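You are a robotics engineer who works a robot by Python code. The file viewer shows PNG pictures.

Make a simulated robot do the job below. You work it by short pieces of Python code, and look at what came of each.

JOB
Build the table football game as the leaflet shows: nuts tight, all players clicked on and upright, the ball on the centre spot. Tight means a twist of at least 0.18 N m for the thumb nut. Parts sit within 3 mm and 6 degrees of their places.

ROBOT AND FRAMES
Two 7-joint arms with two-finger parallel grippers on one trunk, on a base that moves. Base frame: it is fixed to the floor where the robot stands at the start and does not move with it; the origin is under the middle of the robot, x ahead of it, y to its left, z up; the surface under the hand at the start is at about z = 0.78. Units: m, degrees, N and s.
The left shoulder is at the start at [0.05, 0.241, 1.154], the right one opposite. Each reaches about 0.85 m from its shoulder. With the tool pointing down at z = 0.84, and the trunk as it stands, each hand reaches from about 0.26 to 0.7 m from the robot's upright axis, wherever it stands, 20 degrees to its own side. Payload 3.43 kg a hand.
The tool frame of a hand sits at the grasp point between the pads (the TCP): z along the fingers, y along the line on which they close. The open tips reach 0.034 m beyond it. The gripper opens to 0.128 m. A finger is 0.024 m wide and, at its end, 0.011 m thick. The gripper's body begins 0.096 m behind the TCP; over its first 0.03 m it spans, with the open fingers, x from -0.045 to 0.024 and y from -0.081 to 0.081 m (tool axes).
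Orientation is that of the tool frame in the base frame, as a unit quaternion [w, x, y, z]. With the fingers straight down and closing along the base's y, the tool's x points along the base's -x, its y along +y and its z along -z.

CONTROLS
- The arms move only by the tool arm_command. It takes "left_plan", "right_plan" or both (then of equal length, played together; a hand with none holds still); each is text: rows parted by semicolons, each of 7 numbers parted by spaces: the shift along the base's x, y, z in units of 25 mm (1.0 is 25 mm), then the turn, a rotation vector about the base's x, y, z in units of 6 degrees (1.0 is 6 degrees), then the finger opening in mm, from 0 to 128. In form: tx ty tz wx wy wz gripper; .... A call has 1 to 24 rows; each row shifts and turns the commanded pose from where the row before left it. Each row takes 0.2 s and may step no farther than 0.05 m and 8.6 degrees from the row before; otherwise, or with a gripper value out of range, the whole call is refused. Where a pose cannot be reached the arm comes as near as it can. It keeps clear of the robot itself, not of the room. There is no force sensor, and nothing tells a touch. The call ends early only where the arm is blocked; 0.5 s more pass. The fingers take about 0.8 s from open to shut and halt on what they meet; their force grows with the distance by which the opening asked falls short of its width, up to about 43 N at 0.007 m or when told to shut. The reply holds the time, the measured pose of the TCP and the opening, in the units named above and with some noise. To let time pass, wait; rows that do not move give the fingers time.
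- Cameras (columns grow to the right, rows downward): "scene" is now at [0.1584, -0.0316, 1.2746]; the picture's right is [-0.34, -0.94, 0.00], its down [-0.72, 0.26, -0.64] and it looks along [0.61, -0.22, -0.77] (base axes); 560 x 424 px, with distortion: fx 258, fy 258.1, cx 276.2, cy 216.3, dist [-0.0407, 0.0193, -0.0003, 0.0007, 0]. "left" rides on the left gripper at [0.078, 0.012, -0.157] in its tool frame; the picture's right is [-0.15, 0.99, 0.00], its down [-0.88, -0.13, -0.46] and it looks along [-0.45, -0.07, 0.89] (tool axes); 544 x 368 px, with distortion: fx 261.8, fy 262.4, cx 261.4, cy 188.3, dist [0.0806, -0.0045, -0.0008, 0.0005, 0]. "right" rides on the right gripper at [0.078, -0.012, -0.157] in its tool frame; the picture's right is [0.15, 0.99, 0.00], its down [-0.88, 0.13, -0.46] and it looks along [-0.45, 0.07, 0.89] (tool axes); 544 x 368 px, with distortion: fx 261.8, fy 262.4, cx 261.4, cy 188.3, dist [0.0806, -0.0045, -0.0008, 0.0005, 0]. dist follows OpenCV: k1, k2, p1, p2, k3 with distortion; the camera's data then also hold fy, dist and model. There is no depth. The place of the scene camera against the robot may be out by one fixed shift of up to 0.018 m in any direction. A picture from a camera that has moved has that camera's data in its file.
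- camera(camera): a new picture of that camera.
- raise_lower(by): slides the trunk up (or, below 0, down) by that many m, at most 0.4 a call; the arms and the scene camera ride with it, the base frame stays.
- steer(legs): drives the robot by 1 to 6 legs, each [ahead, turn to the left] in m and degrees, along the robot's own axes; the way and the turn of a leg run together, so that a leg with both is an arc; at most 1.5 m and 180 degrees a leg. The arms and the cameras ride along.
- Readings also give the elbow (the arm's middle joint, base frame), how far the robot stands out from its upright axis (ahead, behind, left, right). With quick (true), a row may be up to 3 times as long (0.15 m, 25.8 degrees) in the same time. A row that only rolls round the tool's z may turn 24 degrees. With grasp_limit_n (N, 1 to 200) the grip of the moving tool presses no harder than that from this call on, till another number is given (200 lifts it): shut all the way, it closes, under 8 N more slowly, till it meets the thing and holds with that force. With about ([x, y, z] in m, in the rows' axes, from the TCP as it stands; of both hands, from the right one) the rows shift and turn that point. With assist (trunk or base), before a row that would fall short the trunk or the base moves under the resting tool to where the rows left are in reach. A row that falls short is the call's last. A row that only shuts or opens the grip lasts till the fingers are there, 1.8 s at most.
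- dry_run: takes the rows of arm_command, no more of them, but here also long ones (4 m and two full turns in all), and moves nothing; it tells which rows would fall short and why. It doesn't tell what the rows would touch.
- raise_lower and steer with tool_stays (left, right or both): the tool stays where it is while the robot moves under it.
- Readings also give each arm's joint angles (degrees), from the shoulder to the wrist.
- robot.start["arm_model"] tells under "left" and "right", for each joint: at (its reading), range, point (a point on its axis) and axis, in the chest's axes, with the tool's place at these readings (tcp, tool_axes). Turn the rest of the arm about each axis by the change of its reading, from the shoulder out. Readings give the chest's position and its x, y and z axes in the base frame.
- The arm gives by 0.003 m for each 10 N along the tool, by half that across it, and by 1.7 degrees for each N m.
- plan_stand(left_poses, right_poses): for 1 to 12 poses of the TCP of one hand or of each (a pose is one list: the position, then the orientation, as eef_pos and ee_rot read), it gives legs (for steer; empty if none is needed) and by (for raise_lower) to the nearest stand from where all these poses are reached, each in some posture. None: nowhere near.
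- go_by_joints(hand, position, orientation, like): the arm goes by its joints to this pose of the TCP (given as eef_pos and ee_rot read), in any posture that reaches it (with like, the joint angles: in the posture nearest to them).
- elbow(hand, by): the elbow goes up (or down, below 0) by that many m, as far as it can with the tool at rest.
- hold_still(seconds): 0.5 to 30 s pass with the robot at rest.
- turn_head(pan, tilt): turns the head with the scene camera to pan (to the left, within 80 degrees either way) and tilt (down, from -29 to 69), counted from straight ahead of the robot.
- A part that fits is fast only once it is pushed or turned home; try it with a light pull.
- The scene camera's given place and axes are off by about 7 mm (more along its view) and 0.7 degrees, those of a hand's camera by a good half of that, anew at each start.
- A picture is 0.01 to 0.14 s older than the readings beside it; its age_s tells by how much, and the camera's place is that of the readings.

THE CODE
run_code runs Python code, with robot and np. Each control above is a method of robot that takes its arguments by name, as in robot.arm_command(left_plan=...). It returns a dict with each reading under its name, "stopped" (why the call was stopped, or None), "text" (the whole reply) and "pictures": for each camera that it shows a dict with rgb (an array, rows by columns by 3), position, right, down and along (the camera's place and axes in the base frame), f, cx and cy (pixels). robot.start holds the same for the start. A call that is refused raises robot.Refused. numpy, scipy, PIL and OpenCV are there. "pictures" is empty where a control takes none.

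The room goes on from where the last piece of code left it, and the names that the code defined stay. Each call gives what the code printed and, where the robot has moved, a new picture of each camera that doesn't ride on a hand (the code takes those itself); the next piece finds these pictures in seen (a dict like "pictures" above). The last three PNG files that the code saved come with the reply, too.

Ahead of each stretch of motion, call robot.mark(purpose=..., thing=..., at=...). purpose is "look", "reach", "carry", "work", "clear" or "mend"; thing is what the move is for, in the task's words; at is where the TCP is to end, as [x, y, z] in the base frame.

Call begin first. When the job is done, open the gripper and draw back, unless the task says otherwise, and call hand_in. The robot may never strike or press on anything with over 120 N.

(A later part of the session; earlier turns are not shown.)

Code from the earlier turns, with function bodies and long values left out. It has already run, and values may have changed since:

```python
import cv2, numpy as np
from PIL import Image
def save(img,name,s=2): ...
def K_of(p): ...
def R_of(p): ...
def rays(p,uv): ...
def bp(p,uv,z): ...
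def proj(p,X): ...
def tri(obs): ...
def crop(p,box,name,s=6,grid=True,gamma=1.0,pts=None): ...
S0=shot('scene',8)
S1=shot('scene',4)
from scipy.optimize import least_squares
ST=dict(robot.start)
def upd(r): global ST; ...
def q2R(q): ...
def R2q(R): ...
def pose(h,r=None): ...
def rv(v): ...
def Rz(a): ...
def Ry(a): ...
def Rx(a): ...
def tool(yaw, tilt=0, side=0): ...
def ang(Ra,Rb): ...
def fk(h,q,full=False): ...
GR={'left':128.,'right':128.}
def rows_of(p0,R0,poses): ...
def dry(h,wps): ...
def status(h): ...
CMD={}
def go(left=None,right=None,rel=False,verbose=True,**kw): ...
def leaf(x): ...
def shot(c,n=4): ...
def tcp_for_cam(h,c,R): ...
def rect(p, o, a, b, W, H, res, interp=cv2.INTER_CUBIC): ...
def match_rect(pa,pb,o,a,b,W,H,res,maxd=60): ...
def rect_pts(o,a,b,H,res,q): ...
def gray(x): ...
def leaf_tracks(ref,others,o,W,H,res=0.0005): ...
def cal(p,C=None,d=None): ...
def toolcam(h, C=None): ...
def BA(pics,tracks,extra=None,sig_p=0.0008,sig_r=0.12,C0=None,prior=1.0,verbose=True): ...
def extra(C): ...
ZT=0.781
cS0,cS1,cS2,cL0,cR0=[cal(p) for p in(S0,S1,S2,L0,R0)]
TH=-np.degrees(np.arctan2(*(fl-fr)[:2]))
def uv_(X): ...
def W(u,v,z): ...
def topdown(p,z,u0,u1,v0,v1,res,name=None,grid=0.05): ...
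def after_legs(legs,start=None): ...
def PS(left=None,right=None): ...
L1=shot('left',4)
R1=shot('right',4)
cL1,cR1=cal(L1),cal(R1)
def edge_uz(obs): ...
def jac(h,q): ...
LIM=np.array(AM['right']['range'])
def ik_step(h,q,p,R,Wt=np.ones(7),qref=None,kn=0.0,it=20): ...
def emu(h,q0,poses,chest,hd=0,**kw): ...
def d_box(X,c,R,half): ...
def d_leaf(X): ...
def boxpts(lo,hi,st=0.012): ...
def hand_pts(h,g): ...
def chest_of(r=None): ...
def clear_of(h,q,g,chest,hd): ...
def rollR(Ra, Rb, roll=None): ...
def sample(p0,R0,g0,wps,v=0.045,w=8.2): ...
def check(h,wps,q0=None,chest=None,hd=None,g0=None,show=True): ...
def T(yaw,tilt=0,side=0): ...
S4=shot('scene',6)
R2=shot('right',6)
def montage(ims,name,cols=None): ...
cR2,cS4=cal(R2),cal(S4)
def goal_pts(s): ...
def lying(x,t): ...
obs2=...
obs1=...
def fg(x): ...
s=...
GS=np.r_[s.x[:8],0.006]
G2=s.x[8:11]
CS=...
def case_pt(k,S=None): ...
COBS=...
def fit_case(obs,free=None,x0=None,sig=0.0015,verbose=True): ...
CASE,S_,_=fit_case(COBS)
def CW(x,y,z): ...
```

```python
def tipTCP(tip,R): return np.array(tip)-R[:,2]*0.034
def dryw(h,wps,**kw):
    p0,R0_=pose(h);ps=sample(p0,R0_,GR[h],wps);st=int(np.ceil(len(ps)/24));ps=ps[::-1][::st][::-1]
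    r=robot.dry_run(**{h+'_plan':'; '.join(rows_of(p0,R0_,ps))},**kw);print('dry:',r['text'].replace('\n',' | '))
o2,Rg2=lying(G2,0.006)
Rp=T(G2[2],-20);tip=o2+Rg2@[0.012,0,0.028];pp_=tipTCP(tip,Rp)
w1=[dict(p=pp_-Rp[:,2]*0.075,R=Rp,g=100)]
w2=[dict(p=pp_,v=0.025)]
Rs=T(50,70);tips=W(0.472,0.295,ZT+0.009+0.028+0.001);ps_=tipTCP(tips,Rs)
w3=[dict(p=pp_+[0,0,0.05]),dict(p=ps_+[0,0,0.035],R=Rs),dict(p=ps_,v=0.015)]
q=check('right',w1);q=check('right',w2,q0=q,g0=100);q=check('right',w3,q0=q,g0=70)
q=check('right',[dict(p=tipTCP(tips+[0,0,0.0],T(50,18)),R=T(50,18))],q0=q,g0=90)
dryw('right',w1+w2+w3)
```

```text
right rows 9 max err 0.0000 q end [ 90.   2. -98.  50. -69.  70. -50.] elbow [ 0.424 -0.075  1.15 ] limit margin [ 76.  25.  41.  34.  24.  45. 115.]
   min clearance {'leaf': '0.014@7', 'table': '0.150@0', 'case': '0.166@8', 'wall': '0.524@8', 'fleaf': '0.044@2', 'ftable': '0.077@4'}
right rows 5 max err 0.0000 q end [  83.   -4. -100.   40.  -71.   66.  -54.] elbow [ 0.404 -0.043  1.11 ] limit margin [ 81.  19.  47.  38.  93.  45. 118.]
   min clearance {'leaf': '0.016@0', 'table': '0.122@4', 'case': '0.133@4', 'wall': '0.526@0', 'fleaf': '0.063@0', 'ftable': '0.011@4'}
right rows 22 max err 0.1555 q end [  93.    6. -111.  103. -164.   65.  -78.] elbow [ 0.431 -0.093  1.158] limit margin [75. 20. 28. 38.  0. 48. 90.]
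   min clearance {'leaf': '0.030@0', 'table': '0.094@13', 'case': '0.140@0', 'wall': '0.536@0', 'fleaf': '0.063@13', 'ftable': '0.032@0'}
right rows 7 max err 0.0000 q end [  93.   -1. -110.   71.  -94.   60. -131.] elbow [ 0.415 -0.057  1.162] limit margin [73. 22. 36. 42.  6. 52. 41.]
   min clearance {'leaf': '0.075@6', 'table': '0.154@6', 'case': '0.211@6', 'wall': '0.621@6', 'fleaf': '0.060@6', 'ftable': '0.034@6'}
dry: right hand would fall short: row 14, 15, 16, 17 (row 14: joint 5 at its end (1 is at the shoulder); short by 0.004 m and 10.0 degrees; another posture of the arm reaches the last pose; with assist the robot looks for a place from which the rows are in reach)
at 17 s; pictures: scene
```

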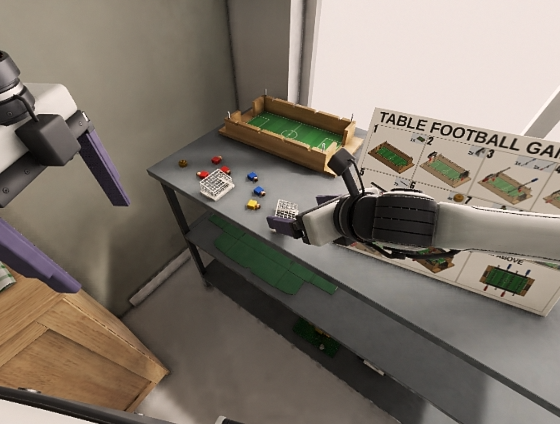

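```python
Rp=T(G2[2],-12);tip=o2+Rg2@[0.014,0,0.026];pp_=tipTCP(tip,Rp)
w1=[dict(p=pp_-Rp[:,2]*0.06,R=Rp,g=100)];w2=[dict(p=pp_,v=0.025)]
q1=check('right',w1);q1=check('right',w2,q0=q1,g0=100)
for hh,pos in((-100,(0.475,0.325)),(-110,(0.478,0.325)),(-115,(0.482,0.32))):
    print('== h',hh)
    o,Rg_=lying([*pos,hh],0.006);Ra=T(hh,-12);pa=tipTCP(o+Rg_@[0.014,0,0.026],Ra)
    q=check('right',[dict(p=pa,R=Ra)],q0=q1,g0=70)
    Rb=T(hh,-60);pb=tipTCP(o+Rg_@[0.019,0,0.018],Rb)
    q=check('right',[dict(p=pb,R=Rb)],q0=q,g0=95)
```

```text
right rows 9 max err 0.0000 q end [  90.   -8. -100.   39.  -73.   76.  -49.] elbow [ 0.397 -0.027  1.15 ] limit margin [ 76.  15.  42.  34.  24.  39. 115.]
   min clearance {'leaf': '0.039@6', 'table': '0.151@0', 'case': '0.165@8', 'wall': '0.543@8', 'fleaf': '0.045@0', 'ftable': '0.069@5'}
right rows 4 max err 0.0000 q end [  84.  -13. -102.   30.  -74.   72.  -53.] elbow [ 0.378 -0.006  1.115] limit margin [ 81.  10.  45.  28.  90.  40. 119.]
   min clearance {'leaf': '0.055@0', 'table': '0.135@3', 'case': '0.138@3', 'wall': '0.544@0', 'fleaf': '0.093@0', 'ftable': '0.015@3'}
== h -100
right rows 6 max err 0.0000 q end [  89.   -5. -109.   56.  -81.   62.    3.] elbow [ 0.406 -0.041  1.141] limit margin [ 81.  12.  38.  32.  83.  44. 126.]
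   min clearance {'leaf': '0.038@3', 'table': '0.135@5', 'case': '0.144@0', 'wall': '0.554@0', 'fleaf': '0.078@5', 'ftable': '0.014@4'}
right rows 7 max err 0.0000 q end [  67.   26.  -99.   91. -154.   17.   48.] elbow [ 0.429 -0.207  1.037] limit margin [ 80.  22.  33.  53.  10.  58. 124.]
   min clearance {'leaf': '0.007@6', 'table': '0.048@6', 'case': '0.185@0', 'wall': '0.602@0', 'fleaf': '0.019@6', 'ftable': '0.010@3'}
== h -110
right rows 7 max err 0.0000 q end [  90.   -6. -110.   58.  -82.   61.   16.] elbow [ 0.404 -0.037  1.146] limit margin [ 80.  12.  37.  32.  82.  44. 126.]
   min clearance {'leaf': '0.039@3', 'table': '0.135@6', 'case': '0.144@0', 'wall': '0.554@0', 'fleaf': '0.077@6', 'ftable': '0.014@5'}
right rows 7 max err 0.0000 q end [  48.   23.  -77.   96. -162.   35.   40.] elbow [ 0.385 -0.211  0.961] limit margin [ 77.  21.  28.  48.   2.  59. 103.]
   min clearance {'leaf': '0.030@6', 'table': '0.048@6', 'case': '0.194@0', 'wall': '0.609@0', 'fleaf': '0.032@6', 'ftable': '0.010@3'}
== h -115
right rows 8 max err 0.0000 q end [  91.   -5. -111.   59.  -83.   61.   22.] elbow [ 0.405 -0.039  1.149] limit margin [ 79.  12.  36.  32.  81.  44. 125.]
   min clearance {'leaf': '0.037@3', 'table': '0.135@7', 'case': '0.143@0', 'wall': '0.553@0', 'fleaf': '0.072@7', 'ftable': '0.014@5'}
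right rows 7 max err 0.0502 q end [  23.   14.  -48.   97. -163.   45.   13.] elbow [ 0.286 -0.207  0.877] limit margin [75. 21. 27. 47.  1. 59. 93.]
   min clearance {'leaf': '0.031@6', 'table': '0.028@6', 'case': '0.198@0', 'wall': '0.611@0', 'fleaf': '0.010@6', 'ftable': '-0.013@6'}
at 17 s; pictures: none, as the robot has not moved
```

```python
robot.mark(purpose='reach',thing='goal',at=list(map(float,pp_)))
dryw('right',w1+w2)
r=go(right=w1)
R3=shot('right',4)
def draw(p,segs,box,name=None,s=8,gamma=1.0,col=(255,0,0),pts=None):
    c=crop(p,box,None,s,True,gamma);x0,y0=max(int(box[0]),0),max(int(box[1]),0)
    for A,B in segs:
        uv=proj(p,np.array(A)+np.linspace(0,1,8)[:,None]*(np.array(B)-np.array(A)))
        if uv.min()<-5000: continue
        cv2.polylines(c,[(((uv-[x0,y0]+.5)*s)*16).astype(np.int32)],False,col,1,cv2.LINE_AA,4)
    if pts is not None:
        for u,v in proj(p,np.array(pts).reshape(-1,3)): cv2.drawMarker(c,(int((u-x0+.5)*s),int((v-y0+.5)*s)),(0,255,255),cv2.MARKER_CROSS,11,1)
    if name: Image.fromarray(c).save(name)
    return c
def around(p,X,m=15):
    uv=proj(p,np.array(X).reshape(-1,3));return (*(uv.min(0)-m),*(uv.max(0)+m))
def goal_segs(o,R):
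    G={k:o+R@(np.array(v)*[1,-1,1]) for k,v in goal_pts(GS).items()}
    E=[('bbN','bbF'),('btN','btF'),('bbN','btN'),('bbF','btF'),('ptN','ptF')]
    S=[(G[a],G[b]) for a,b in E]
    for k in 'NF': S.append((G['pin'+k],G['pin'+k]+R[:,2]*(GS[5]+GS[7])))
    return S
cR3=cal(R3);sg=goal_segs(o2,Rg2);draw(cR3,sg,around(cR3,sg),'a.png',9,2.0);save(R3['rgb'],'b.png',2)
```

```text
dry: every row is in reach
right p [0.5739 0.0704 0.8893] grip 100.1 q [89.0, -7.6, -96.8, 38.7, -76.2, 77.0, -49.3] elbow [0.3577, -0.1791, 1.1444] chest 1.152 | err mm [ 1.6114 -0.275  -0.6459] deg 0.31 rows 9 t 19.5
at 19 s; pictures: scene, a.png, b.png
```

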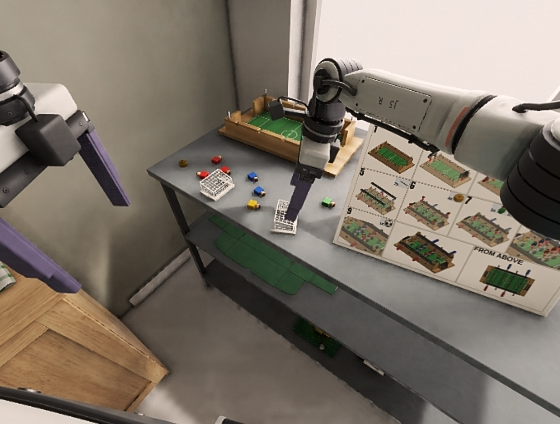

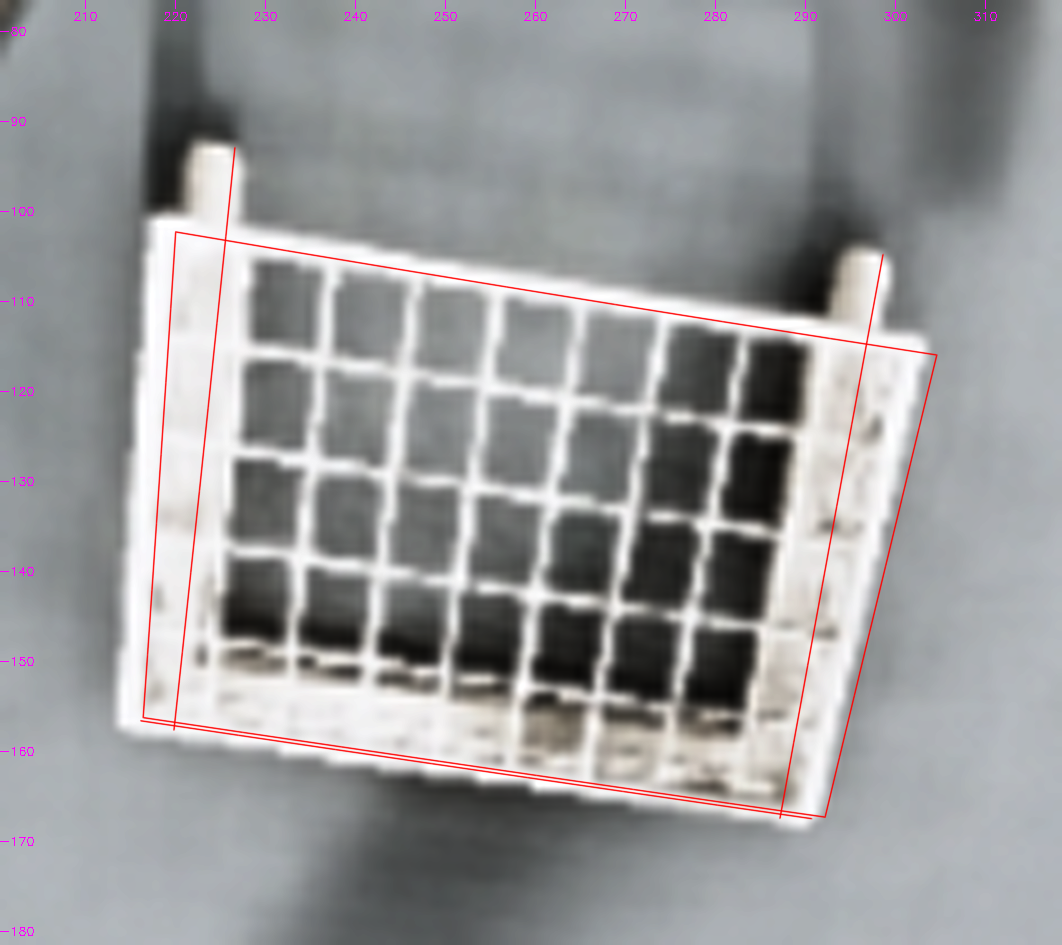

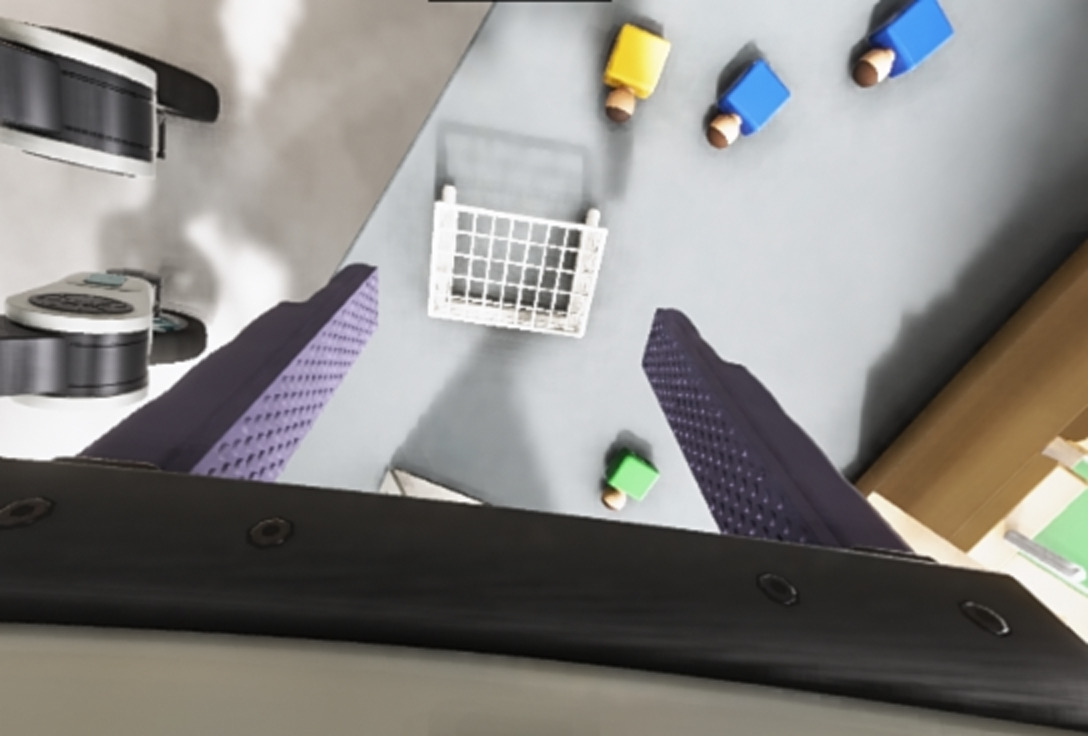

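```python
sh=-cR3['right']*0.0018;sh[2]=0
robot.mark(purpose='reach',thing='goal',at=list(map(float,pp_+sh)))
r=go(right=[dict(p=pp_+sh,R=Rp,v=0.025,g=95)])
r=go(right=[dict(g=0,n=1,gnow=True)],rel=True,grasp_limit_n=10)
R4=shot('right',3);save(R4['rgb'],'a.png',2)
```

```text
right p [0.568  0.0846 0.8311] grip 94.9 q [83.0, -11.0, -98.8, 33.9, -78.4, 71.9, -50.5] elbow [0.3492, -0.1583, 1.1124] chest 1.152 | err mm [-1.7343  1.859  -0.157 ] deg 0.43 rows 4 t 20.8
right p [0.5684 0.0832 0.8322] grip 72.0 q [83.1, -10.7, -98.8, 34.7, -78.5, 71.8, -50.0] elbow [0.3471, -0.1638, 1.1109] chest 1.152 | err mm [-1.3343  0.459   0.943 ] deg 0.45 rows 1 t 23.2
at 23 s; pictures: scene, a.png
```

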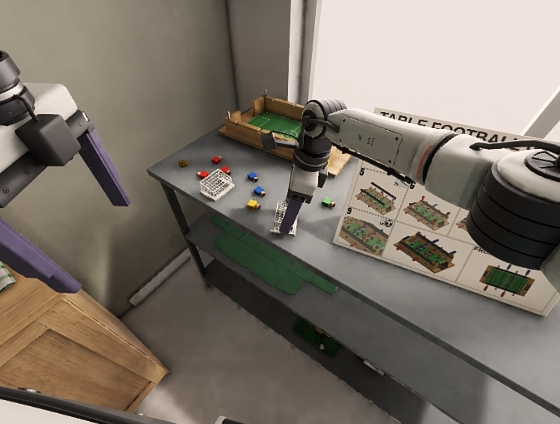

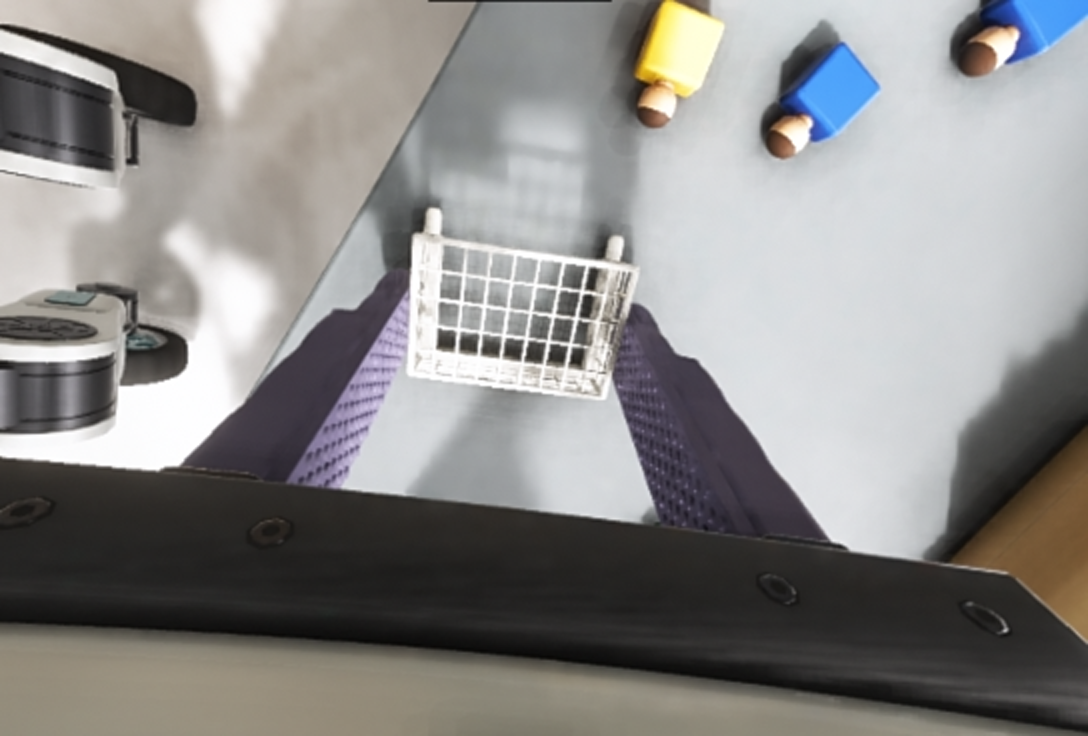

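```python
print(ST['robot x, y, heading'],ST['chest position'],ST['chest axes'])
hh=-108;G2b=np.array([0.478,0.322,hh]);o,Rg_=lying(G2b,0.006)
Ra=T(hh,-12);pa=tipTCP(o+Rg_@[0.014,0,0.026],Ra)
Rb=T(hh,-53);pb=tipTCP(o+Rg_@[0.019,0,0.018],Rb)
pc,Rc=CMD['right']
w=[dict(p=(pc+pa)/2+[0,0,0.008],R=T((hh+G2[2])/2,-12)),dict(p=pa,R=Ra)]
q=check('right',w,g0=72);check('right',[dict(p=pb,R=Rb)],q0=q,g0=92)
robot.mark(purpose='carry',thing='goal',at=list(map(float,pa)))
r=go(right=w,rel=True)
r=go(right=[dict(g=94,n=1,gnow=True)],rel=True)
dryw('right',[dict(p=pb,R=Rb)])
robot.mark(purpose='reach',thing='goal',at=list(map(float,pb)))
r=go(right=[dict(p=pb,R=Rb)],rel=True)
R5=shot('right',4);cR5=cal(R5);sg=goal_segs(o,Rg_);draw(cR5,sg,around(cR5,sg,30),'a.png',7,2.0)
print(ST['robot x, y, heading'],ST['chest position'],ST['chest axes'])
```

```text
[0.0019, -0.0022, -0.0] [0.0002, -0.0001, 1.1517] [[1.0, 0.0, 0.0], [0.0, 1.0, 0.0], [0.0, 0.0, 1.0]]
right rows 7 max err 0.0000 q end [  88.   -4. -106.   58.  -86.   64.   14.] elbow [ 0.407 -0.044  1.136] limit margin [ 82.  13.  41.  36.  78.  44. 128.]
   min clearance {'leaf': '0.038@3', 'table': '0.135@6', 'case': '0.148@0', 'wall': '0.557@0', 'fleaf': '0.074@6', 'ftable': '0.015@6'}
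right rows 7 max err 0.0000 q end [  75.   22. -106.   95. -155.   31.   63.] elbow [ 0.44 -0.18  1.07] limit margin [ 81.  22.  35.  49.   9.  56. 109.]
   min clearance {'leaf': '0.031@6', 'table': '0.064@6', 'case': '0.191@0', 'wall': '0.606@0', 'fleaf': '0.034@6', 'ftable': '0.011@3'}
right p [0.5433 0.0848 0.8316] grip 72.0 q [87.9, -4.3, -107.0, 58.7, -86.3, 62.9, 14.7] elbow [0.3559, -0.1985, 1.1409] chest 1.158 | err mm [-0.8754  0.4715  0.343 ] deg 0.36 rows 7 t 25.0
right p [0.5432 0.0847 0.8318] grip 94.0 q [87.9, -4.3, -107.0, 58.7, -86.3, 62.9, 14.6] elbow [0.3559, -0.1985, 1.1409] chest 1.158 | err mm [-0.9754  0.3715  0.543 ] deg 0.36 rows 1 t 25.8
dry: every row is in reach
right p [0.5359 0.0761 0.8245] grip 94.0 q [74.2, 21.7, -104.6, 94.7, -154.6, 31.4, 61.3] elbow [0.3322, -0.3365, 1.0676] chest 1.154 | err mm [-0.3414  0.8868  1.0383] deg 0.35 rows 7 t 27.7
[0.0019, -0.0022, -0.0] [0.0007, 0.0003, 1.1544] [[1.0, 0.0, 0.0001], [0.0, 1.0, 0.0], [-0.0001, 0.0, 1.0]]
at 28 s; pictures: scene, a.png
```

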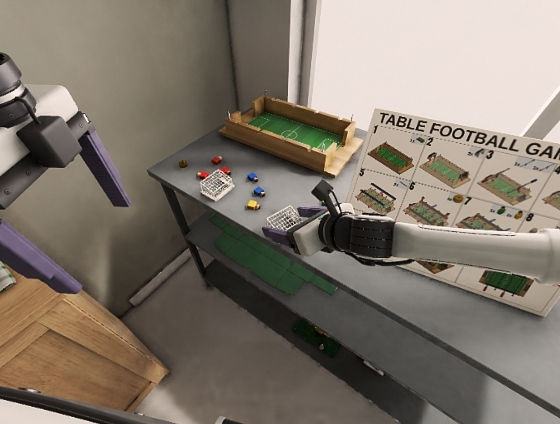

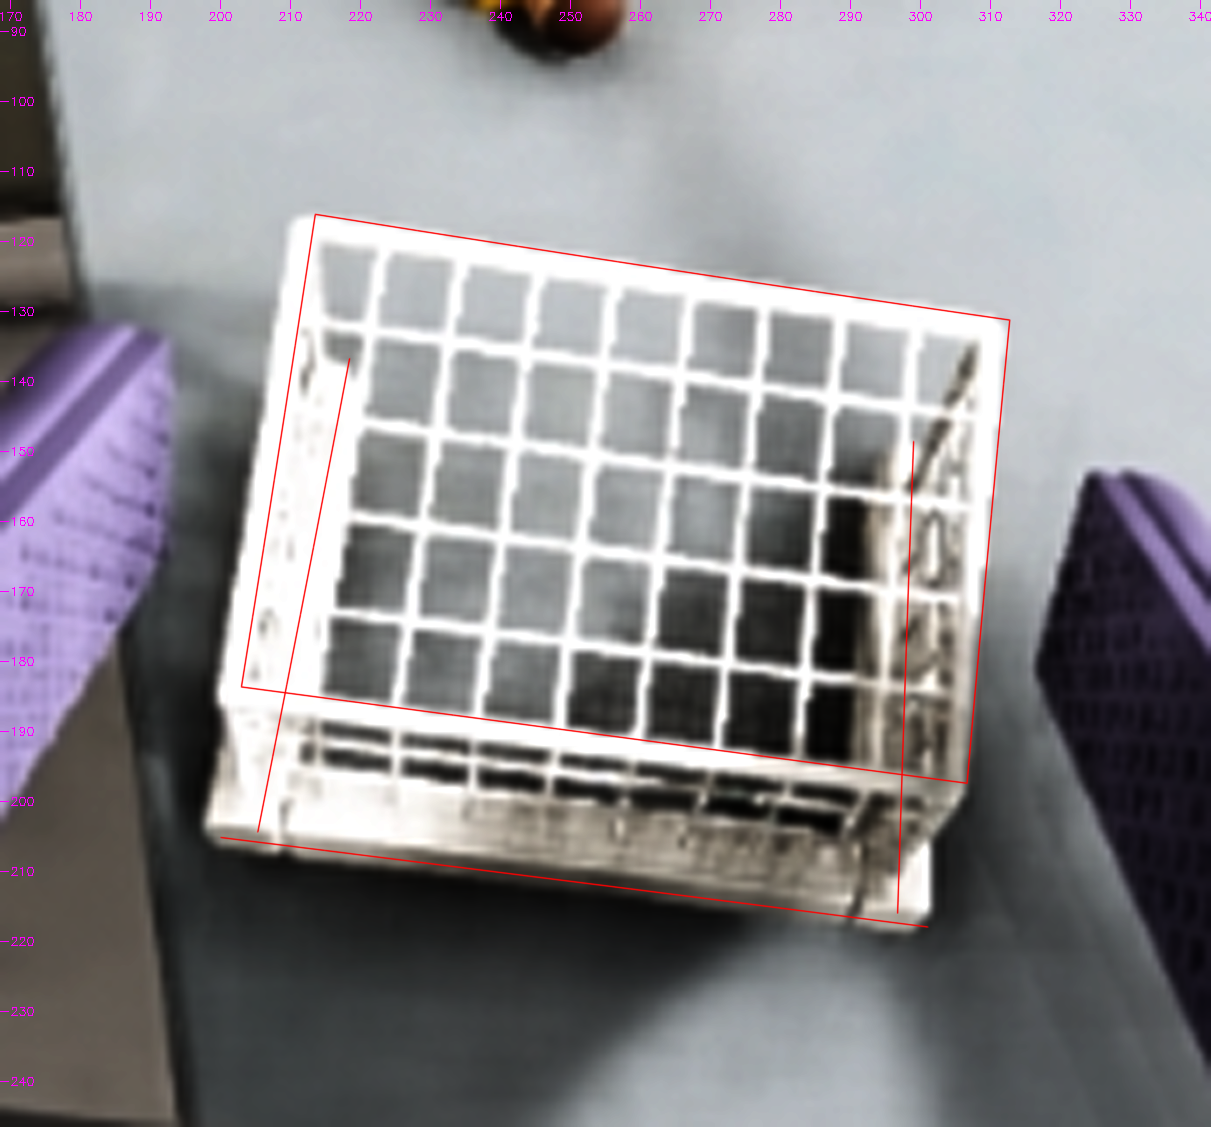

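```python
r=go(right=[dict(g=0,n=1,gnow=True)],rel=True,grasp_limit_n=16)
R6=shot('right',4)
def goal_place(side,tipnh,tilt,lift=0):
    # side +1: left slot, -1: right slot; returns the goal frame and the tool pose
    n=CASE['R'][:,1]*side;h=np.array([0,0,1.]);Rg=np.array([n,np.cross(h,n),h]).T
    o=CW(0,side*CS['yh'],CS['tb']+lift);return o,Rg
Pt,Rt=CMD['right'];GinT=(Rt.T@(o-Pt),Rt.T@Rg_)
def tool_for(o,R,inT): Rt=R@inT[1].T;return o-Rt@inT[0],Rt
og,Rgo=goal_place(-1,None,None);Pp,Rp_=tool_for(og,Rgo,GinT);print(uv_(Pp))
wA=[dict(p=Pt+[0,0,0.06]),dict(p=[0.42,-0.22,1.0],R=tool(-200,-10))]
qA=check('right',wA,g0=72)
for vv in(0.1,0.2,0.3):
  ch=W(0.17,vv,1.228);print('== v',vv)
  pm=W(0.60,0.50,1.08)
  q=check('right',[dict(p=pm,R=T(-190,5)),dict(p=Pp+[0,0,0.11],R=Rp_)],q0=qA,chest=ch,hd=TH+90,g0=72)
  q=check('right',[dict(p=Pp)],q0=q,chest=ch,hd=TH+90,g0=72)
```

```text
right p [0.535  0.0756 0.8236] grip 72.2 q [73.9, 21.8, -104.5, 94.6, -154.9, 31.3, 61.2] elbow [0.3326, -0.3399, 1.0676] chest 1.155 | err mm [-1.2414  0.3868  0.1383] deg 0.17 rows 1 t 29.7
[0.8304 0.2934 0.8384]
right rows 13 max err 0.0000 q end [ 114.   52. -102.  120.  -84.   88.   86.] elbow [ 0.407 -0.34   1.234] limit margin [56. 45. 42. 24. 12. 27. 86.]
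   min clearance {'leaf': '0.043@0', 'table': '0.086@0', 'case': '0.237@0', 'wall': '0.603@12', 'fleaf': '0.031@4', 'ftable': '0.034@0'}
== v 0.1
right rows 22 max err 0.0000 q end [ 125.  144. -104.   97.  -89.   76.  131.] elbow [ 0.611 -0.043  1.088] limit margin [45.  3. 42. 24. 70. 18. 36.]
   min clearance {'leaf': '-0.001@21', 'table': '0.223@21', 'case': '0.175@20', 'wall': '0.235@21', 'fleaf': '0.116@17', 'ftable': '0.133@21'}
right rows 4 max err 0.0000 q end [ 132.  146. -118.   87.  -92.   65.  120.] elbow [ 0.597 -0.03   1.056] limit margin [38.  0. 29. 48. 71. 41. 42.]
   min clearance {'leaf': '-0.046@3', 'table': '0.113@3', 'case': '0.087@3', 'wall': '0.235@2', 'fleaf': '0.133@3', 'ftable': '0.023@3'}
== v 0.2
right rows 22 max err 0.0000 q end [  80.  145. -110.   94.  -42.   50.  100.] elbow [0.604 0.009 1.265] limit margin [46.  1. 37. 18. 69.  9. 44.]
   min clearance {'leaf': '0.007@15', 'table': '0.223@21', 'case': '0.175@20', 'wall': '0.235@21', 'fleaf': '0.116@17', 'ftable': '0.133@21'}
right rows 4 max err 0.0000 q end [  95.  140. -127.   84.  -44.   44.   92.] elbow [0.622 0.024 1.196] limit margin [ 75.   3.  20.  51. 120.  67.  73.]
   min clearance {'leaf': '0.036@3', 'table': '0.113@3', 'case': '0.087@3', 'wall': '0.235@2', 'fleaf': '0.133@3', 'ftable': '0.023@3'}
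== v 0.3
right rows 22 max err 0.0738 q end [127. 147. -76.  70. -94. 105. 101.] elbow [0.596 0.147 1.083] limit margin [43.  0. 44.  6. 70.  0. 49.]
   min clearance {'leaf': '-0.006@21', 'table': '0.239@21', 'case': '0.201@21', 'wall': '0.178@0', 'fleaf': '0.167@16', 'ftable': '0.158@21'}
right rows 5 max err 0.0529 q end [ 150.  147.  -69.   61. -125.  111.   83.] elbow [0.596 0.22  1.015] limit margin [20.  0. 76. 59. 39.  3. 74.]
   min clearance {'leaf': '-0.055@1', 'table': '0.139@4', 'case': '0.115@4', 'wall': '0.189@4', 'fleaf': '0.175@4', 'ftable': '0.050@4'}
at 30 s; pictures: scene
```

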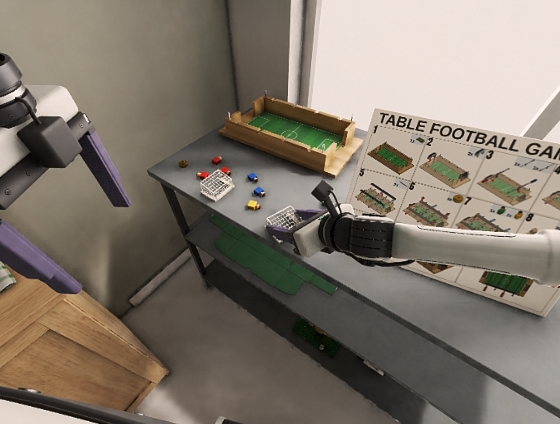

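```python
def elbow_emu(h,q,by):
    q=np.array(q,float);P,R,pts,_=fk(h,q,True);z1=pts[3][2]+by
    for i in range(200):
        _,_,J,pts=jac(h,q);n=np.linalg.svd(J)[2][-1];dz=fk(h,q+n*0.5,True)[2][3][2]-pts[3][2];rem=z1-pts[3][2]
        if abs(rem)<1e-3 or abs(dz)<2e-5: break
        st=np.clip(rem/dz*0.5,-2,2);q2=q+n*st
        if (q2>LIM[:,1]-2).any() or (q2<LIM[:,0]+2).any(): break
        q,_=ik_step(h,q2,P,R)
    return q
for by in(0.08,0.16):
  qB=elbow_emu('right',qA,by);print('elbow by',by,qB.round(0))
  for vv in(0.0,0.12,0.2):
    ch=W(0.17,vv,1.228);print('== v',vv)
    pm=W(0.66,0.42,1.04)
    q=check('right',[dict(p=pm,R=T(-200,10)),dict(p=Pp+[0,0,0.11],R=Rp_)],q0=qB,chest=ch,hd=TH+90,g0=72)
    q=check('right',[dict(p=Pp)],q0=q,chest=ch,hd=TH+90,g0=72)
print('mid corner L',uv_(tri([(cS4,(185,237)),(cS1,(296.5,234))])[0]),'low',uv_(tri([(cS4,(203.5,276)),(cS1,(293,280))])[0]))
print('mid corner R',uv_(tri([(cR1,(156,59)),(cS0,(445,324))])[0]),'low',uv_(tri([(cR1,(190,57)),(cS0,(405,350))])[0]))
```

```text
elbow by 0.08 [ 136.   44. -130.  120.  -74.   71.   83.]
== v 0.0
right rows 22 max err 0.0000 q end [ 152.  138. -114.   94. -108.   86.  139.] elbow [ 0.633 -0.044  1.032] limit margin [15.  9.  0. 24. 56. 21. 33.]
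   min clearance {'leaf': '-0.045@21', 'table': '0.188@21', 'case': '0.175@21', 'wall': '0.235@21', 'fleaf': '0.114@17', 'ftable': '0.133@21'}
right rows 4 max err 0.0000 q end [ 156.  145. -124.   84. -111.   74.  128.] elbow [ 0.605 -0.04   1.002] limit margin [14.  2. 23. 51. 53. 32. 35.]
   min clearance {'leaf': '-0.057@1', 'table': '0.113@3', 'case': '0.087@3', 'wall': '0.235@2', 'fleaf': '0.133@3', 'ftable': '0.023@3'}
== v 0.12
right rows 22 max err 0.0000 q end [ 122.  146. -102.   97.  -87.   76.  129.] elbow [ 0.603 -0.034  1.093] limit margin [11.  1.  3. 18. 55.  1. 43.]
   min clearance {'leaf': '-0.045@15', 'table': '0.174@18', 'case': '0.175@21', 'wall': '0.235@21', 'fleaf': '0.114@17', 'ftable': '0.133@21'}
right rows 4 max err 0.0000 q end [ 126.  147. -118.   87.  -87.   62.  118.] elbow [ 0.597 -0.025  1.074] limit margin [44.  0. 29. 48. 76. 41. 45.]
   min clearance {'leaf': '-0.041@3', 'table': '0.113@3', 'case': '0.087@3', 'wall': '0.235@2', 'fleaf': '0.133@3', 'ftable': '0.023@3'}
== v 0.2
right rows 22 max err 0.0000 q end [  84.  146. -108.   94.  -47.   52.  104.] elbow [0.599 0.003 1.247] limit margin [ 9.  1.  3. 11. 67.  1. 56.]
   min clearance {'leaf': '-0.011@14', 'table': '0.222@16', 'case': '0.175@21', 'wall': '0.235@21', 'fleaf': '0.114@17', 'ftable': '0.133@21'}
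right rows 4 max err 0.0000 q end [  99.  142. -126.   84.  -50.   46.   95.] elbow [0.614 0.019 1.181] limit margin [ 71.   1.  21.  51. 114.  64.  69.]
   min clearance {'leaf': '0.027@3', 'table': '0.113@3', 'case': '0.087@3', 'wall': '0.235@2', 'fleaf': '0.133@3', 'ftable': '0.023@3'}
elbow by 0.16 [ 148.   35. -145.  120.  -65.   59.   78.]
== v 0.0
right rows 22 max err 0.0000 q end [ 152.  138. -114.   94. -108.   85.  139.] elbow [ 0.633 -0.045  1.032] limit margin [15.  9.  0. 24. 56. 22. 33.]
   min clearance {'leaf': '-0.045@21', 'table': '0.188@21', 'case': '0.175@21', 'wall': '0.235@21', 'fleaf': '0.114@17', 'ftable': '0.133@21'}
right rows 4 max err 0.0000 q end [ 155.  144. -124.   84. -111.   74.  128.] elbow [ 0.605 -0.04   1.003] limit margin [15.  3. 23. 51. 53. 32. 35.]
   min clearance {'leaf': '-0.057@1', 'table': '0.113@3', 'case': '0.087@3', 'wall': '0.235@2', 'fleaf': '0.133@3', 'ftable': '0.023@3'}
== v 0.12
right rows 22 max err 0.0000 q end [ 129.  147. -101.   97.  -92.   82.  129.] elbow [ 0.598 -0.02   1.068] limit margin [ 9.  0.  0. 18. 55.  1. 43.]
   min clearance {'leaf': '-0.045@15', 'table': '0.175@18', 'case': '0.175@21', 'wall': '0.235@21', 'fleaf': '0.114@17', 'ftable': '0.133@21'}
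right rows 4 max err 0.0000 q end [ 126.  147. -118.   87.  -87.   62.  118.] elbow [ 0.597 -0.025  1.073] limit margin [44.  0. 29. 48. 76. 41. 45.]
   min clearance {'leaf': '-0.041@3', 'table': '0.113@3', 'case': '0.087@3', 'wall': '0.235@2', 'fleaf': '0.133@3', 'ftable': '0.023@3'}
== v 0.2
right rows 22 max err 0.0000 q end [  84.  146. -108.   94.  -47.   52.  104.] elbow [0.598 0.003 1.247] limit margin [ 6.  1.  0. 11. 66.  1. 56.]
   min clearance {'leaf': '-0.012@14', 'table': '0.221@16', 'case': '0.175@21', 'wall': '0.235@21', 'fleaf': '0.114@17', 'ftable': '0.133@21'}
right rows 4 max err 0.0000 q end [  99.  142. -126.   84.  -50.   46.   95.] elbow [0.614 0.019 1.181] limit margin [ 71.   1.  21.  51. 114.  64.  69.]
   min clearance {'leaf': '0.027@3', 'table': '0.113@3', 'case': '0.087@3', 'wall': '0.235@2', 'fleaf': '0.133@3', 'ftable': '0.023@3'}
mid corner L [0.4409 0.7606 0.4365] low [0.4415 0.7514 0.1009]
mid corner R [ 0.4371 -0.4798  0.4381] low [ 0.4348 -0.4748  0.1197]
at 30 s; pictures: none, as the robot has not moved
```

```python
import time
def manifold(h,p,R,chest,hd,seeds,g=72,step=4):
    Rb=Rz(hd);pl=Rb.T@(p-chest);Rl_=Rb.T@R;out=[]
    for s0 in seeds:
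        q,e=ik_step(h,s0,pl,Rl_,it=40)
        if e>1e-3: continue
        if any(np.abs(q-o).max()<8 for o in out): continue
        out.append(q)
        for sgn in(1,-1):
            qq=q.copy();npv=None
            for i in range(90):
                n=np.linalg.svd(jac(h,qq)[2])[2][-1];n=n*sgn*np.sign(n[np.argmax(np.abs(n))]) if npv is None else n*np.sign(n@npv);npv=n
                q2=qq+n*step*2
                if (q2>LIM[:,1]-1).any() or (q2<LIM[:,0]+1).any(): break
                qq,e=ik_step(h,q2,pl,Rl_,it=4)
                if e>1e-3: break
                out.append(qq)
    return out
def best(h,p,R,u,v,hdg,zc=1.228,seeds=None,g=72,keys=('leaf','table','case','wall')):
    ch=W(u,v,zc);seeds=seeds or [[110,60,-110,90,-70,70,90],[110,60,-110,90,-70,70,-90]]
    M=manifold(h,p,R,ch,TH+hdg,seeds)
    if not M: return None
    sc=[]
    for q in M:
        c,el=clear_of(h,q,g,ch,TH+hdg);m=np.minimum(q-LIM[:,0],LIM[:,1]-q).min();sc.append((min(min(c[k] for k in keys),0.1,m/150),q,c,el,m))
    b=max(sc,key=lambda x:x[0]);return b
t0=time.time()
for hdg,u in((30,.13),(50,.13),(70,.15),(90,.17)):
    for v in(-0.15,0.0,0.15,0.28):
        b=best('right',Pp,Rp_,u,v,hdg)
        print(hdg,v,None if b is None else ('score %.3f leaf %.3f'%(b[0],b[2]['leaf']),b[1].round(0),uv_(b[3]).round(2)))
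print(time.time()-t0)
```

```text
30 -0.15 None
30 0.0 None
30 0.15 ('score 0.007 leaf 0.007', array([  79.,   17., -143.,   22.,    5.,   54.,   90.]), array([0.59, 0.04, 1.15]))
30 0.28 ('score 0.032 leaf 0.032', array([  86.,   38., -141.,   44.,   -0.,   49.,   80.]), array([0.6 , 0.07, 1.2 ]))
50 -0.15 None
50 0.0 ('score 0.031 leaf 0.031', array([  83.,   32., -139.,   36.,   -1.,   40.,   99.]), array([ 0.64, -0.01,  1.18]))
50 0.15 ('score 0.052 leaf 0.052', array([  90.,   59., -136.,   63.,  -14.,   34.,   93.]), array([ 0.66, -0.  ,  1.21]))
50 0.28 ('score 0.050 leaf 0.050', array([  93.,   76., -139.,   68.,  -16.,   41.,   83.]), array([0.63, 0.04, 1.22]))
70 -0.15 ('score 0.039 leaf 0.040', array([  83.,   43., -141.,   37.,    2.,   34.,  106.]), array([ 0.66, -0.04,  1.18]))
70 0.0 ('score 0.069 leaf 0.069', array([  91.,   74., -134.,   71.,  -24.,   25.,  108.]), array([ 0.7 , -0.04,  1.22]))
70 0.15 ('score 0.087 leaf 0.088', array([-27., 103., -35.,  82.,  20.,  29.,  62.]), array([0.69, 0.05, 1.27]))
70 0.28 ('score 0.087 leaf 0.096', array([-48., 112., -52.,  80.,  64.,  56.,  28.]), array([0.7 , 0.22, 1.29]))
90 -0.15 ('score 0.073 leaf 0.073', array([  90.,   84., -135.,   66.,  -22.,   23.,  114.]), array([ 0.72, -0.05,  1.21]))
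90 0.0 ('score 0.087 leaf 0.096', array([-53., 116., -46.,  84.,  82.,  46.,  34.]), array([0.7 , 0.16, 1.29]))
90 0.15 ('score 0.087 leaf 0.096', array([  46.,  113., -124.,   86.,   39.,   36.,   41.]), array([0.7 , 0.11, 1.29]))
90 0.28 None
3.066469192504883
at 30 s; pictures: none, as the robot has not moved
```

```python
def jcheck(h,qa,qb,chest=None,hd=None,g=None,n=25):
    c0,h0=chest_of();chest=c0 if chest is None else chest;hd=h0 if hd is None else hd;g=ST[h+'_grip_width']*1e3 if g is None else g
    cl=[];Ps=[]
    for s in np.linspace(0,1,n):
        q=np.array(qa)+(np.array(qb)-np.array(qa))*s;cl.append(clear_of(h,q,g,chest,hd)[0]);Ps.append(uv_(Rz(hd)@fk(h,q)[0]+chest))
    print('   joint path',{k:'%.3f@%d'%(min(c[k] for c in cl),np.argmin([c[k] for c in cl])) for k in cl[0]},'tcp',np.array(Ps)[::6].round(2).tolist())
def base_uv():
    c,h=chest_of();return uv_(c)[0],uv_(c)[1],h-TH
wA=[dict(p=Pt+[-0.005,0,0.06]),dict(p=[0.44,-0.12,0.98],R=tool(-160,-15))]
qA=check('right',wA,g0=72);dryw('right',wA)
Ph=Pp+[0,0,0.10]
b=best('right',Ph,Rp_,0.16,0.12,90);print(b);jcheck('right',qA,b[1],W(0.16,0.12,1.228),TH+90,72)
robot.mark(purpose='carry',thing='goal',at=list(map(float,Pp)))
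r=go(right=wA,rel=True)
r=upd(robot.raise_lower(by=ST['trunk travel left (down, up)'][1]-0.002));print(r['stopped'],r['chest position'],r['trunk travel left (down, up)'],r['stands out'])
```

```text
right rows 9 max err 0.0000 q end [ 112.   39. -105.  118.  -88.   73.   57.] elbow [ 0.428 -0.277  1.246] limit margin [ 58.  46.  40.  26.  12.  42. 111.]
   min clearance {'leaf': '0.044@0', 'table': '0.085@0', 'case': '0.238@0', 'wall': '0.636@2', 'fleaf': '0.040@3', 'ftable': '0.033@0'}
dry: every row is in reach
(0.1, array([  68.4106,  131.8205, -108.3249,   93.7546,  -29.2762,   37.757 ,   99.9769]), {'leaf': np.float64(0.10406456316203114), 'table': np.float64(0.21301229610356948), 'case': np.float64(0.16683929247777152), 'wall': np.float64(0.23478053530030552), 'fleaf': np.float64(0.1406457040232769), 'ftable': np.float64(0.12301626121536458)}, array([ 0.589 , -0.2627,  1.293 ]), np.float64(15.179533125280642))
   joint path {'leaf': '0.088@21', 'table': '0.180@19', 'case': '0.090@18', 'wall': '0.235@24', 'fleaf': '0.124@22', 'ftable': '0.100@19'} tcp [[0.28, 0.56, 1.05], [0.37, 0.55, 1.0], [0.49, 0.53, 0.95], [0.65, 0.46, 0.92], [0.83, 0.29, 0.94]]
right p [ 0.4388 -0.1206  0.9808] grip 72.2 q [113.0, 39.4, -104.9, 117.5, -86.9, 73.8, 57.1] elbow [0.2856, -0.4196, 1.2447] chest 1.151 | err mm [-1.2 -0.6  0.8] deg 0.14 rows 9 t 32.0
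None [0.0008, 0.0002, 1.2285] [-0.399, 0.002] [0.486, 0.28, 0.601, 0.487]
at 33 s; pictures: scene
```

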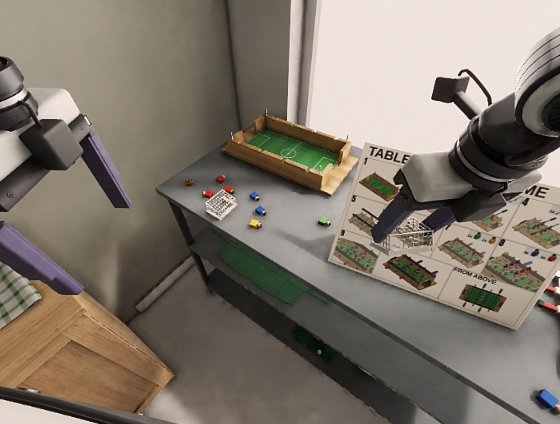

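```python
def steer_check(legs,held=None):
    c,h=chest_of();st=(c[0],c[1],h);fine=[]
    for a,t in legs:
        n=max(2,int(abs(a)/0.02+abs(t)/5));fine+=[[a/n,t/n]]*n
    tr=after_legs(fine,st);res={}
    foot=np.array([[.1,-.24],[-.1,-.24],[.18,-.19],[-.27,-.2],[.1,.24],[.18,.19],[.18,.05],[-.27,.2]])
    for x,y,hd in tr:
        for hh in('left','right'):
            cl,_=clear_of(hh,ST[hh+'_joint angles'],ST[hh+'_grip_width']*1e3,np.array([x,y,c[2]]),hd)
            for k,v in cl.items(): res[k]=min(res.get(k,9),v)
        F=uv_(np.c_[foot,np.zeros(len(foot))]@Rz(hd).T+[x,y,0]);res['umax']=max(res.get('umax',-9),F[:,0].max())
        m=F[:,0]<0.09
        if m.any(): res['vmax']=max(res.get('vmax',-9),F[m,1].max())
        if held is not None:
            P,R=fk('right',ST['right_joint angles']);X=(held@R.T+P)@Rz(hd).T+[x,y,c[2]];res['held']=min(res.get('held',9),d_leaf(X).min())
    print('end',uv_([*tr[-1][:2],0])[:2],tr[-1][2]-TH,{k:round(float(v),3) for k,v in res.items()})
held=boxpts([-.003,-.04,-.009],[.037,.04,.052])@GinT[1].T+GinT[0]
for legs in([[0.117,0],[0.094,67]],[[0.09,10],[0.13,57]],[[0.05,0],[0.17,50],[0,17]]): steer_check(legs,held)
```

```text
end [0.1573 0.1203] 90.03655099080096 {'leaf': 0.112, 'table': 0.352, 'case': 0.308, 'wall': 0.312, 'fleaf': 0.023, 'ftable': 0.235, 'umax': 0.412, 'vmax': 0.331, 'held': 0.013}
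end [0.1394 0.1524] 90.03655099080095 {'leaf': 0.129, 'table': 0.352, 'case': 0.322, 'wall': 0.318, 'fleaf': 0.057, 'ftable': 0.235, 'umax': 0.393, 'vmax': 0.342, 'held': 0.048}
end [0.1568 0.1425] 90.03655099080096 {'leaf': 0.127, 'table': 0.352, 'case': 0.316, 'wall': 0.328, 'fleaf': 0.057, 'ftable': 0.235, 'umax': 0.416, 'vmax': 0.37, 'held': 0.048}
at 33 s; pictures: none, as the robot has not moved
```

```python
legs=[[0.05,0],[0.17,50],[0,17]]
robot.mark(purpose='carry',thing='goal',at=list(map(float,Pp)))
r=upd(robot.steer(legs=legs));print(r['text']);print(base_uv())
R7=shot('right',3);L2=shot('left',3);save(R7['rgb'],'a.png',2);save(L2['rgb'],'b.png',2)
```

```text
t: 40.6
left_eef_pos: [0.197, 0.4742, 1.1047]
left_ee_rot: [-0.001, 0.317, 0.948, -0.001]
left_grip_width: 0.1281
left_joint angles: [104.8, 76.3, -80.1, 133.2, 109.8, -105.1, -20.1]
left_elbow: [-0.0804, 0.5421, 1.2571]
right_eef_pos: [0.5847, 0.2638, 1.0561]
right_ee_rot: [-0.068, 0.845, 0.519, 0.111]
right_grip_width: 0.0722
right_joint angles: [112.2, 39.4, -105.0, 117.6, -87.8, 73.6, 57.4]
right_elbow: [0.6787, -0.0635, 1.3191]
trunk travel left (down, up): [-0.401, 0.0]
robot x, y, heading: [0.1808, 0.0513, 42.8]
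stands out: [0.486, 0.28, 0.6, 0.488]
chest position: [0.1821, 0.052, 1.2294]
chest axes: [[0.732, 0.6813, 0.0], [-0.6813, 0.732, 0.0], [0.0, 0.0, 1.0]]
head pan, tilt: [12.0, 48.0]
stopped in leg 2: the robot was blocked (the scanner: something stands in the base's way); the commanded pose is now the measured one
(np.float64(0.14722995915032572), np.float64(0.11911233827187437), np.float64(65.98203257846276))
at 41 s; pictures: scene, a.png, b.png
```

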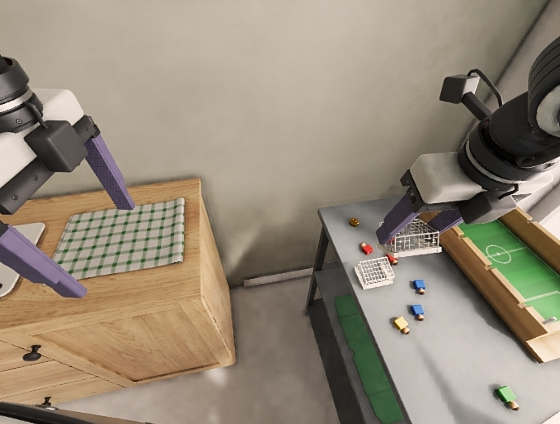

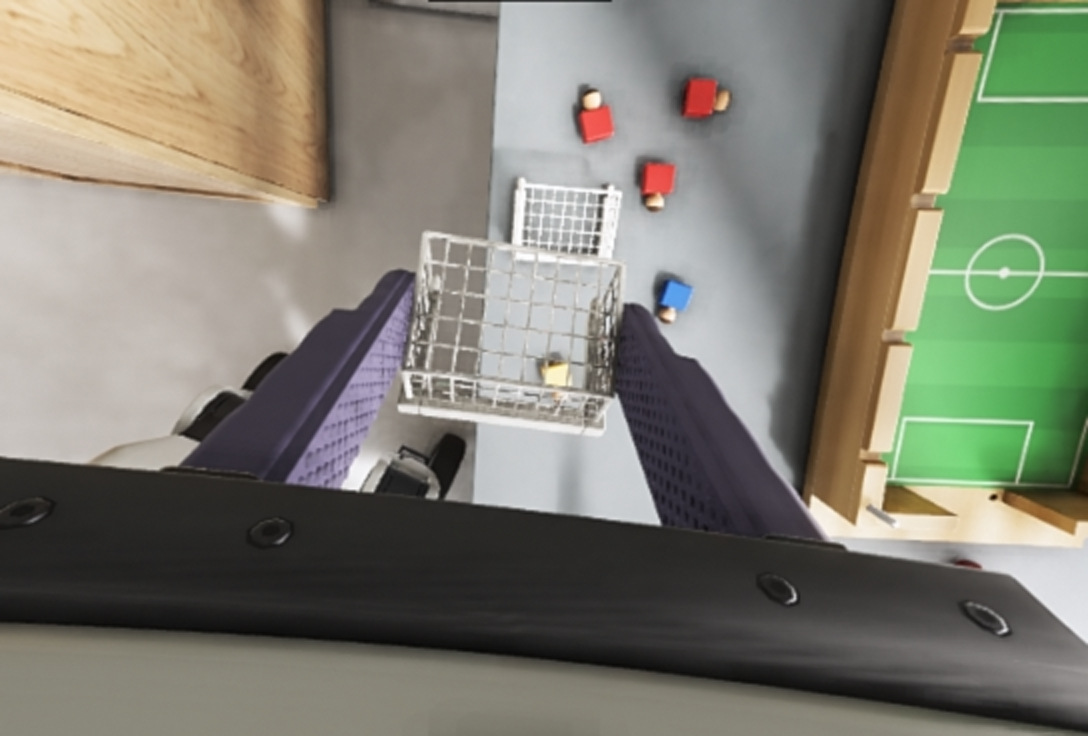

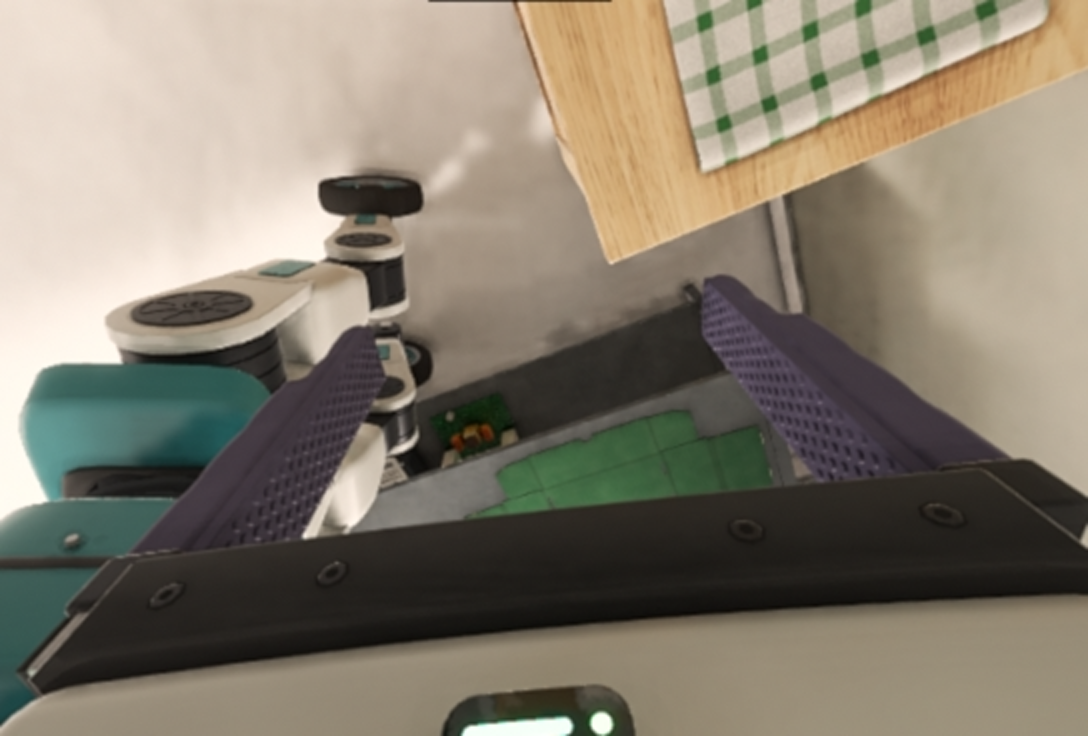

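```python
S6=shot('scene',3)
r=upd(robot.steer(legs=[[0,24.0]]));print(r['stopped'],r['t'],r['robot x, y, heading'],base_uv())
u0,v0,h0=base_uv()
Ph=Pp+[0,0,0.10]
b=best('right',Ph,Rp_,u0,v0,h0);print(b);jcheck('right',ST['right_joint angles'],b[1])
M=manifold('right',Ph,Rp_,*chest_of(),[b[1]])
for q in sorted(M,key=lambda q:q[0])[::3]:
    c,el=clear_of('right',q,72,*chest_of());print(q.round(0),uv_(el).round(2),'%.3f'%c['leaf'])
```

```text
None 42.4 [0.1819, 0.0488, 67.0] (np.float64(0.14769008685285048), np.float64(0.11930799740753965), np.float64(90.07644387656855))
(0.1, array([  72.2111,  131.1142, -108.5779,   90.3978,  -32.9643,   40.7103,  102.1205]), {'leaf': np.float64(0.10406456313600172), 'table': np.float64(0.21301229610729294), 'case': np.float64(0.16683929248424845), 'wall': np.float64(0.23478053532620158), 'fleaf': np.float64(0.14064570399728638), 'ftable': np.float64(0.12301626121894249)}, array([ 0.5796, -0.2599,  1.2798]), np.float64(15.885821092323027))
   joint path {'leaf': '0.091@21', 'table': '0.189@19', 'case': '0.099@19', 'wall': '0.235@24', 'fleaf': '0.127@22', 'ftable': '0.104@19'} tcp [[0.27, 0.56, 1.05], [0.36, 0.56, 1.0], [0.49, 0.54, 0.96], [0.66, 0.46, 0.92], [0.83, 0.29, 0.94]]
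[-61. 125. -75.  90.  94.  83.  32.] [0.65 0.31 1.3 ] 0.104
[-43. 123. -80.  90.  83.  72.  33.] [0.66 0.28 1.34] 0.104
[-25. 121. -85.  90.  73.  62.  35.] [0.66 0.23 1.36] 0.104
[ -7. 121. -91.  90.  61.  54.  39.] [0.66 0.19 1.37] 0.104
[ 10. 122. -96.  90.  48.  46.  46.] [0.66 0.14 1.37] 0.104
[  25.  123. -101.   90.   34.   41.   55.] [0.66 0.1  1.37] 0.104
[  38.  125. -104.   90.   18.   37.   66.] [0.66 0.07 1.35] 0.104
[  50.  126. -106.   90.    1.   36.   78.] [0.65 0.04 1.33] 0.104
[  61.  129. -108.   90.  -16.   37.   90.] [0.64 0.01 1.31] 0.104
[  72.  131. -109.   90.  -33.   41.  102.] [ 0.64 -0.01  1.28] 0.104
[  85.  134. -109.   90.  -49.   47.  112.] [ 0.63 -0.03  1.24] 0.097
[  99.  137. -108.   90.  -64.   56.  120.] [ 0.61 -0.04  1.19] 0.067
[ 114.  141. -106.   90.  -78.   67.  124.] [ 0.6  -0.04  1.13] 0.030
[ 129.  144. -102.   90.  -91.   80.  125.] [ 0.59 -0.01  1.08] -0.009
[ 144.  146.  -98.   90. -103.   93.  124.] [0.58 0.03 1.03] -0.036
at 42 s; pictures: scene
```

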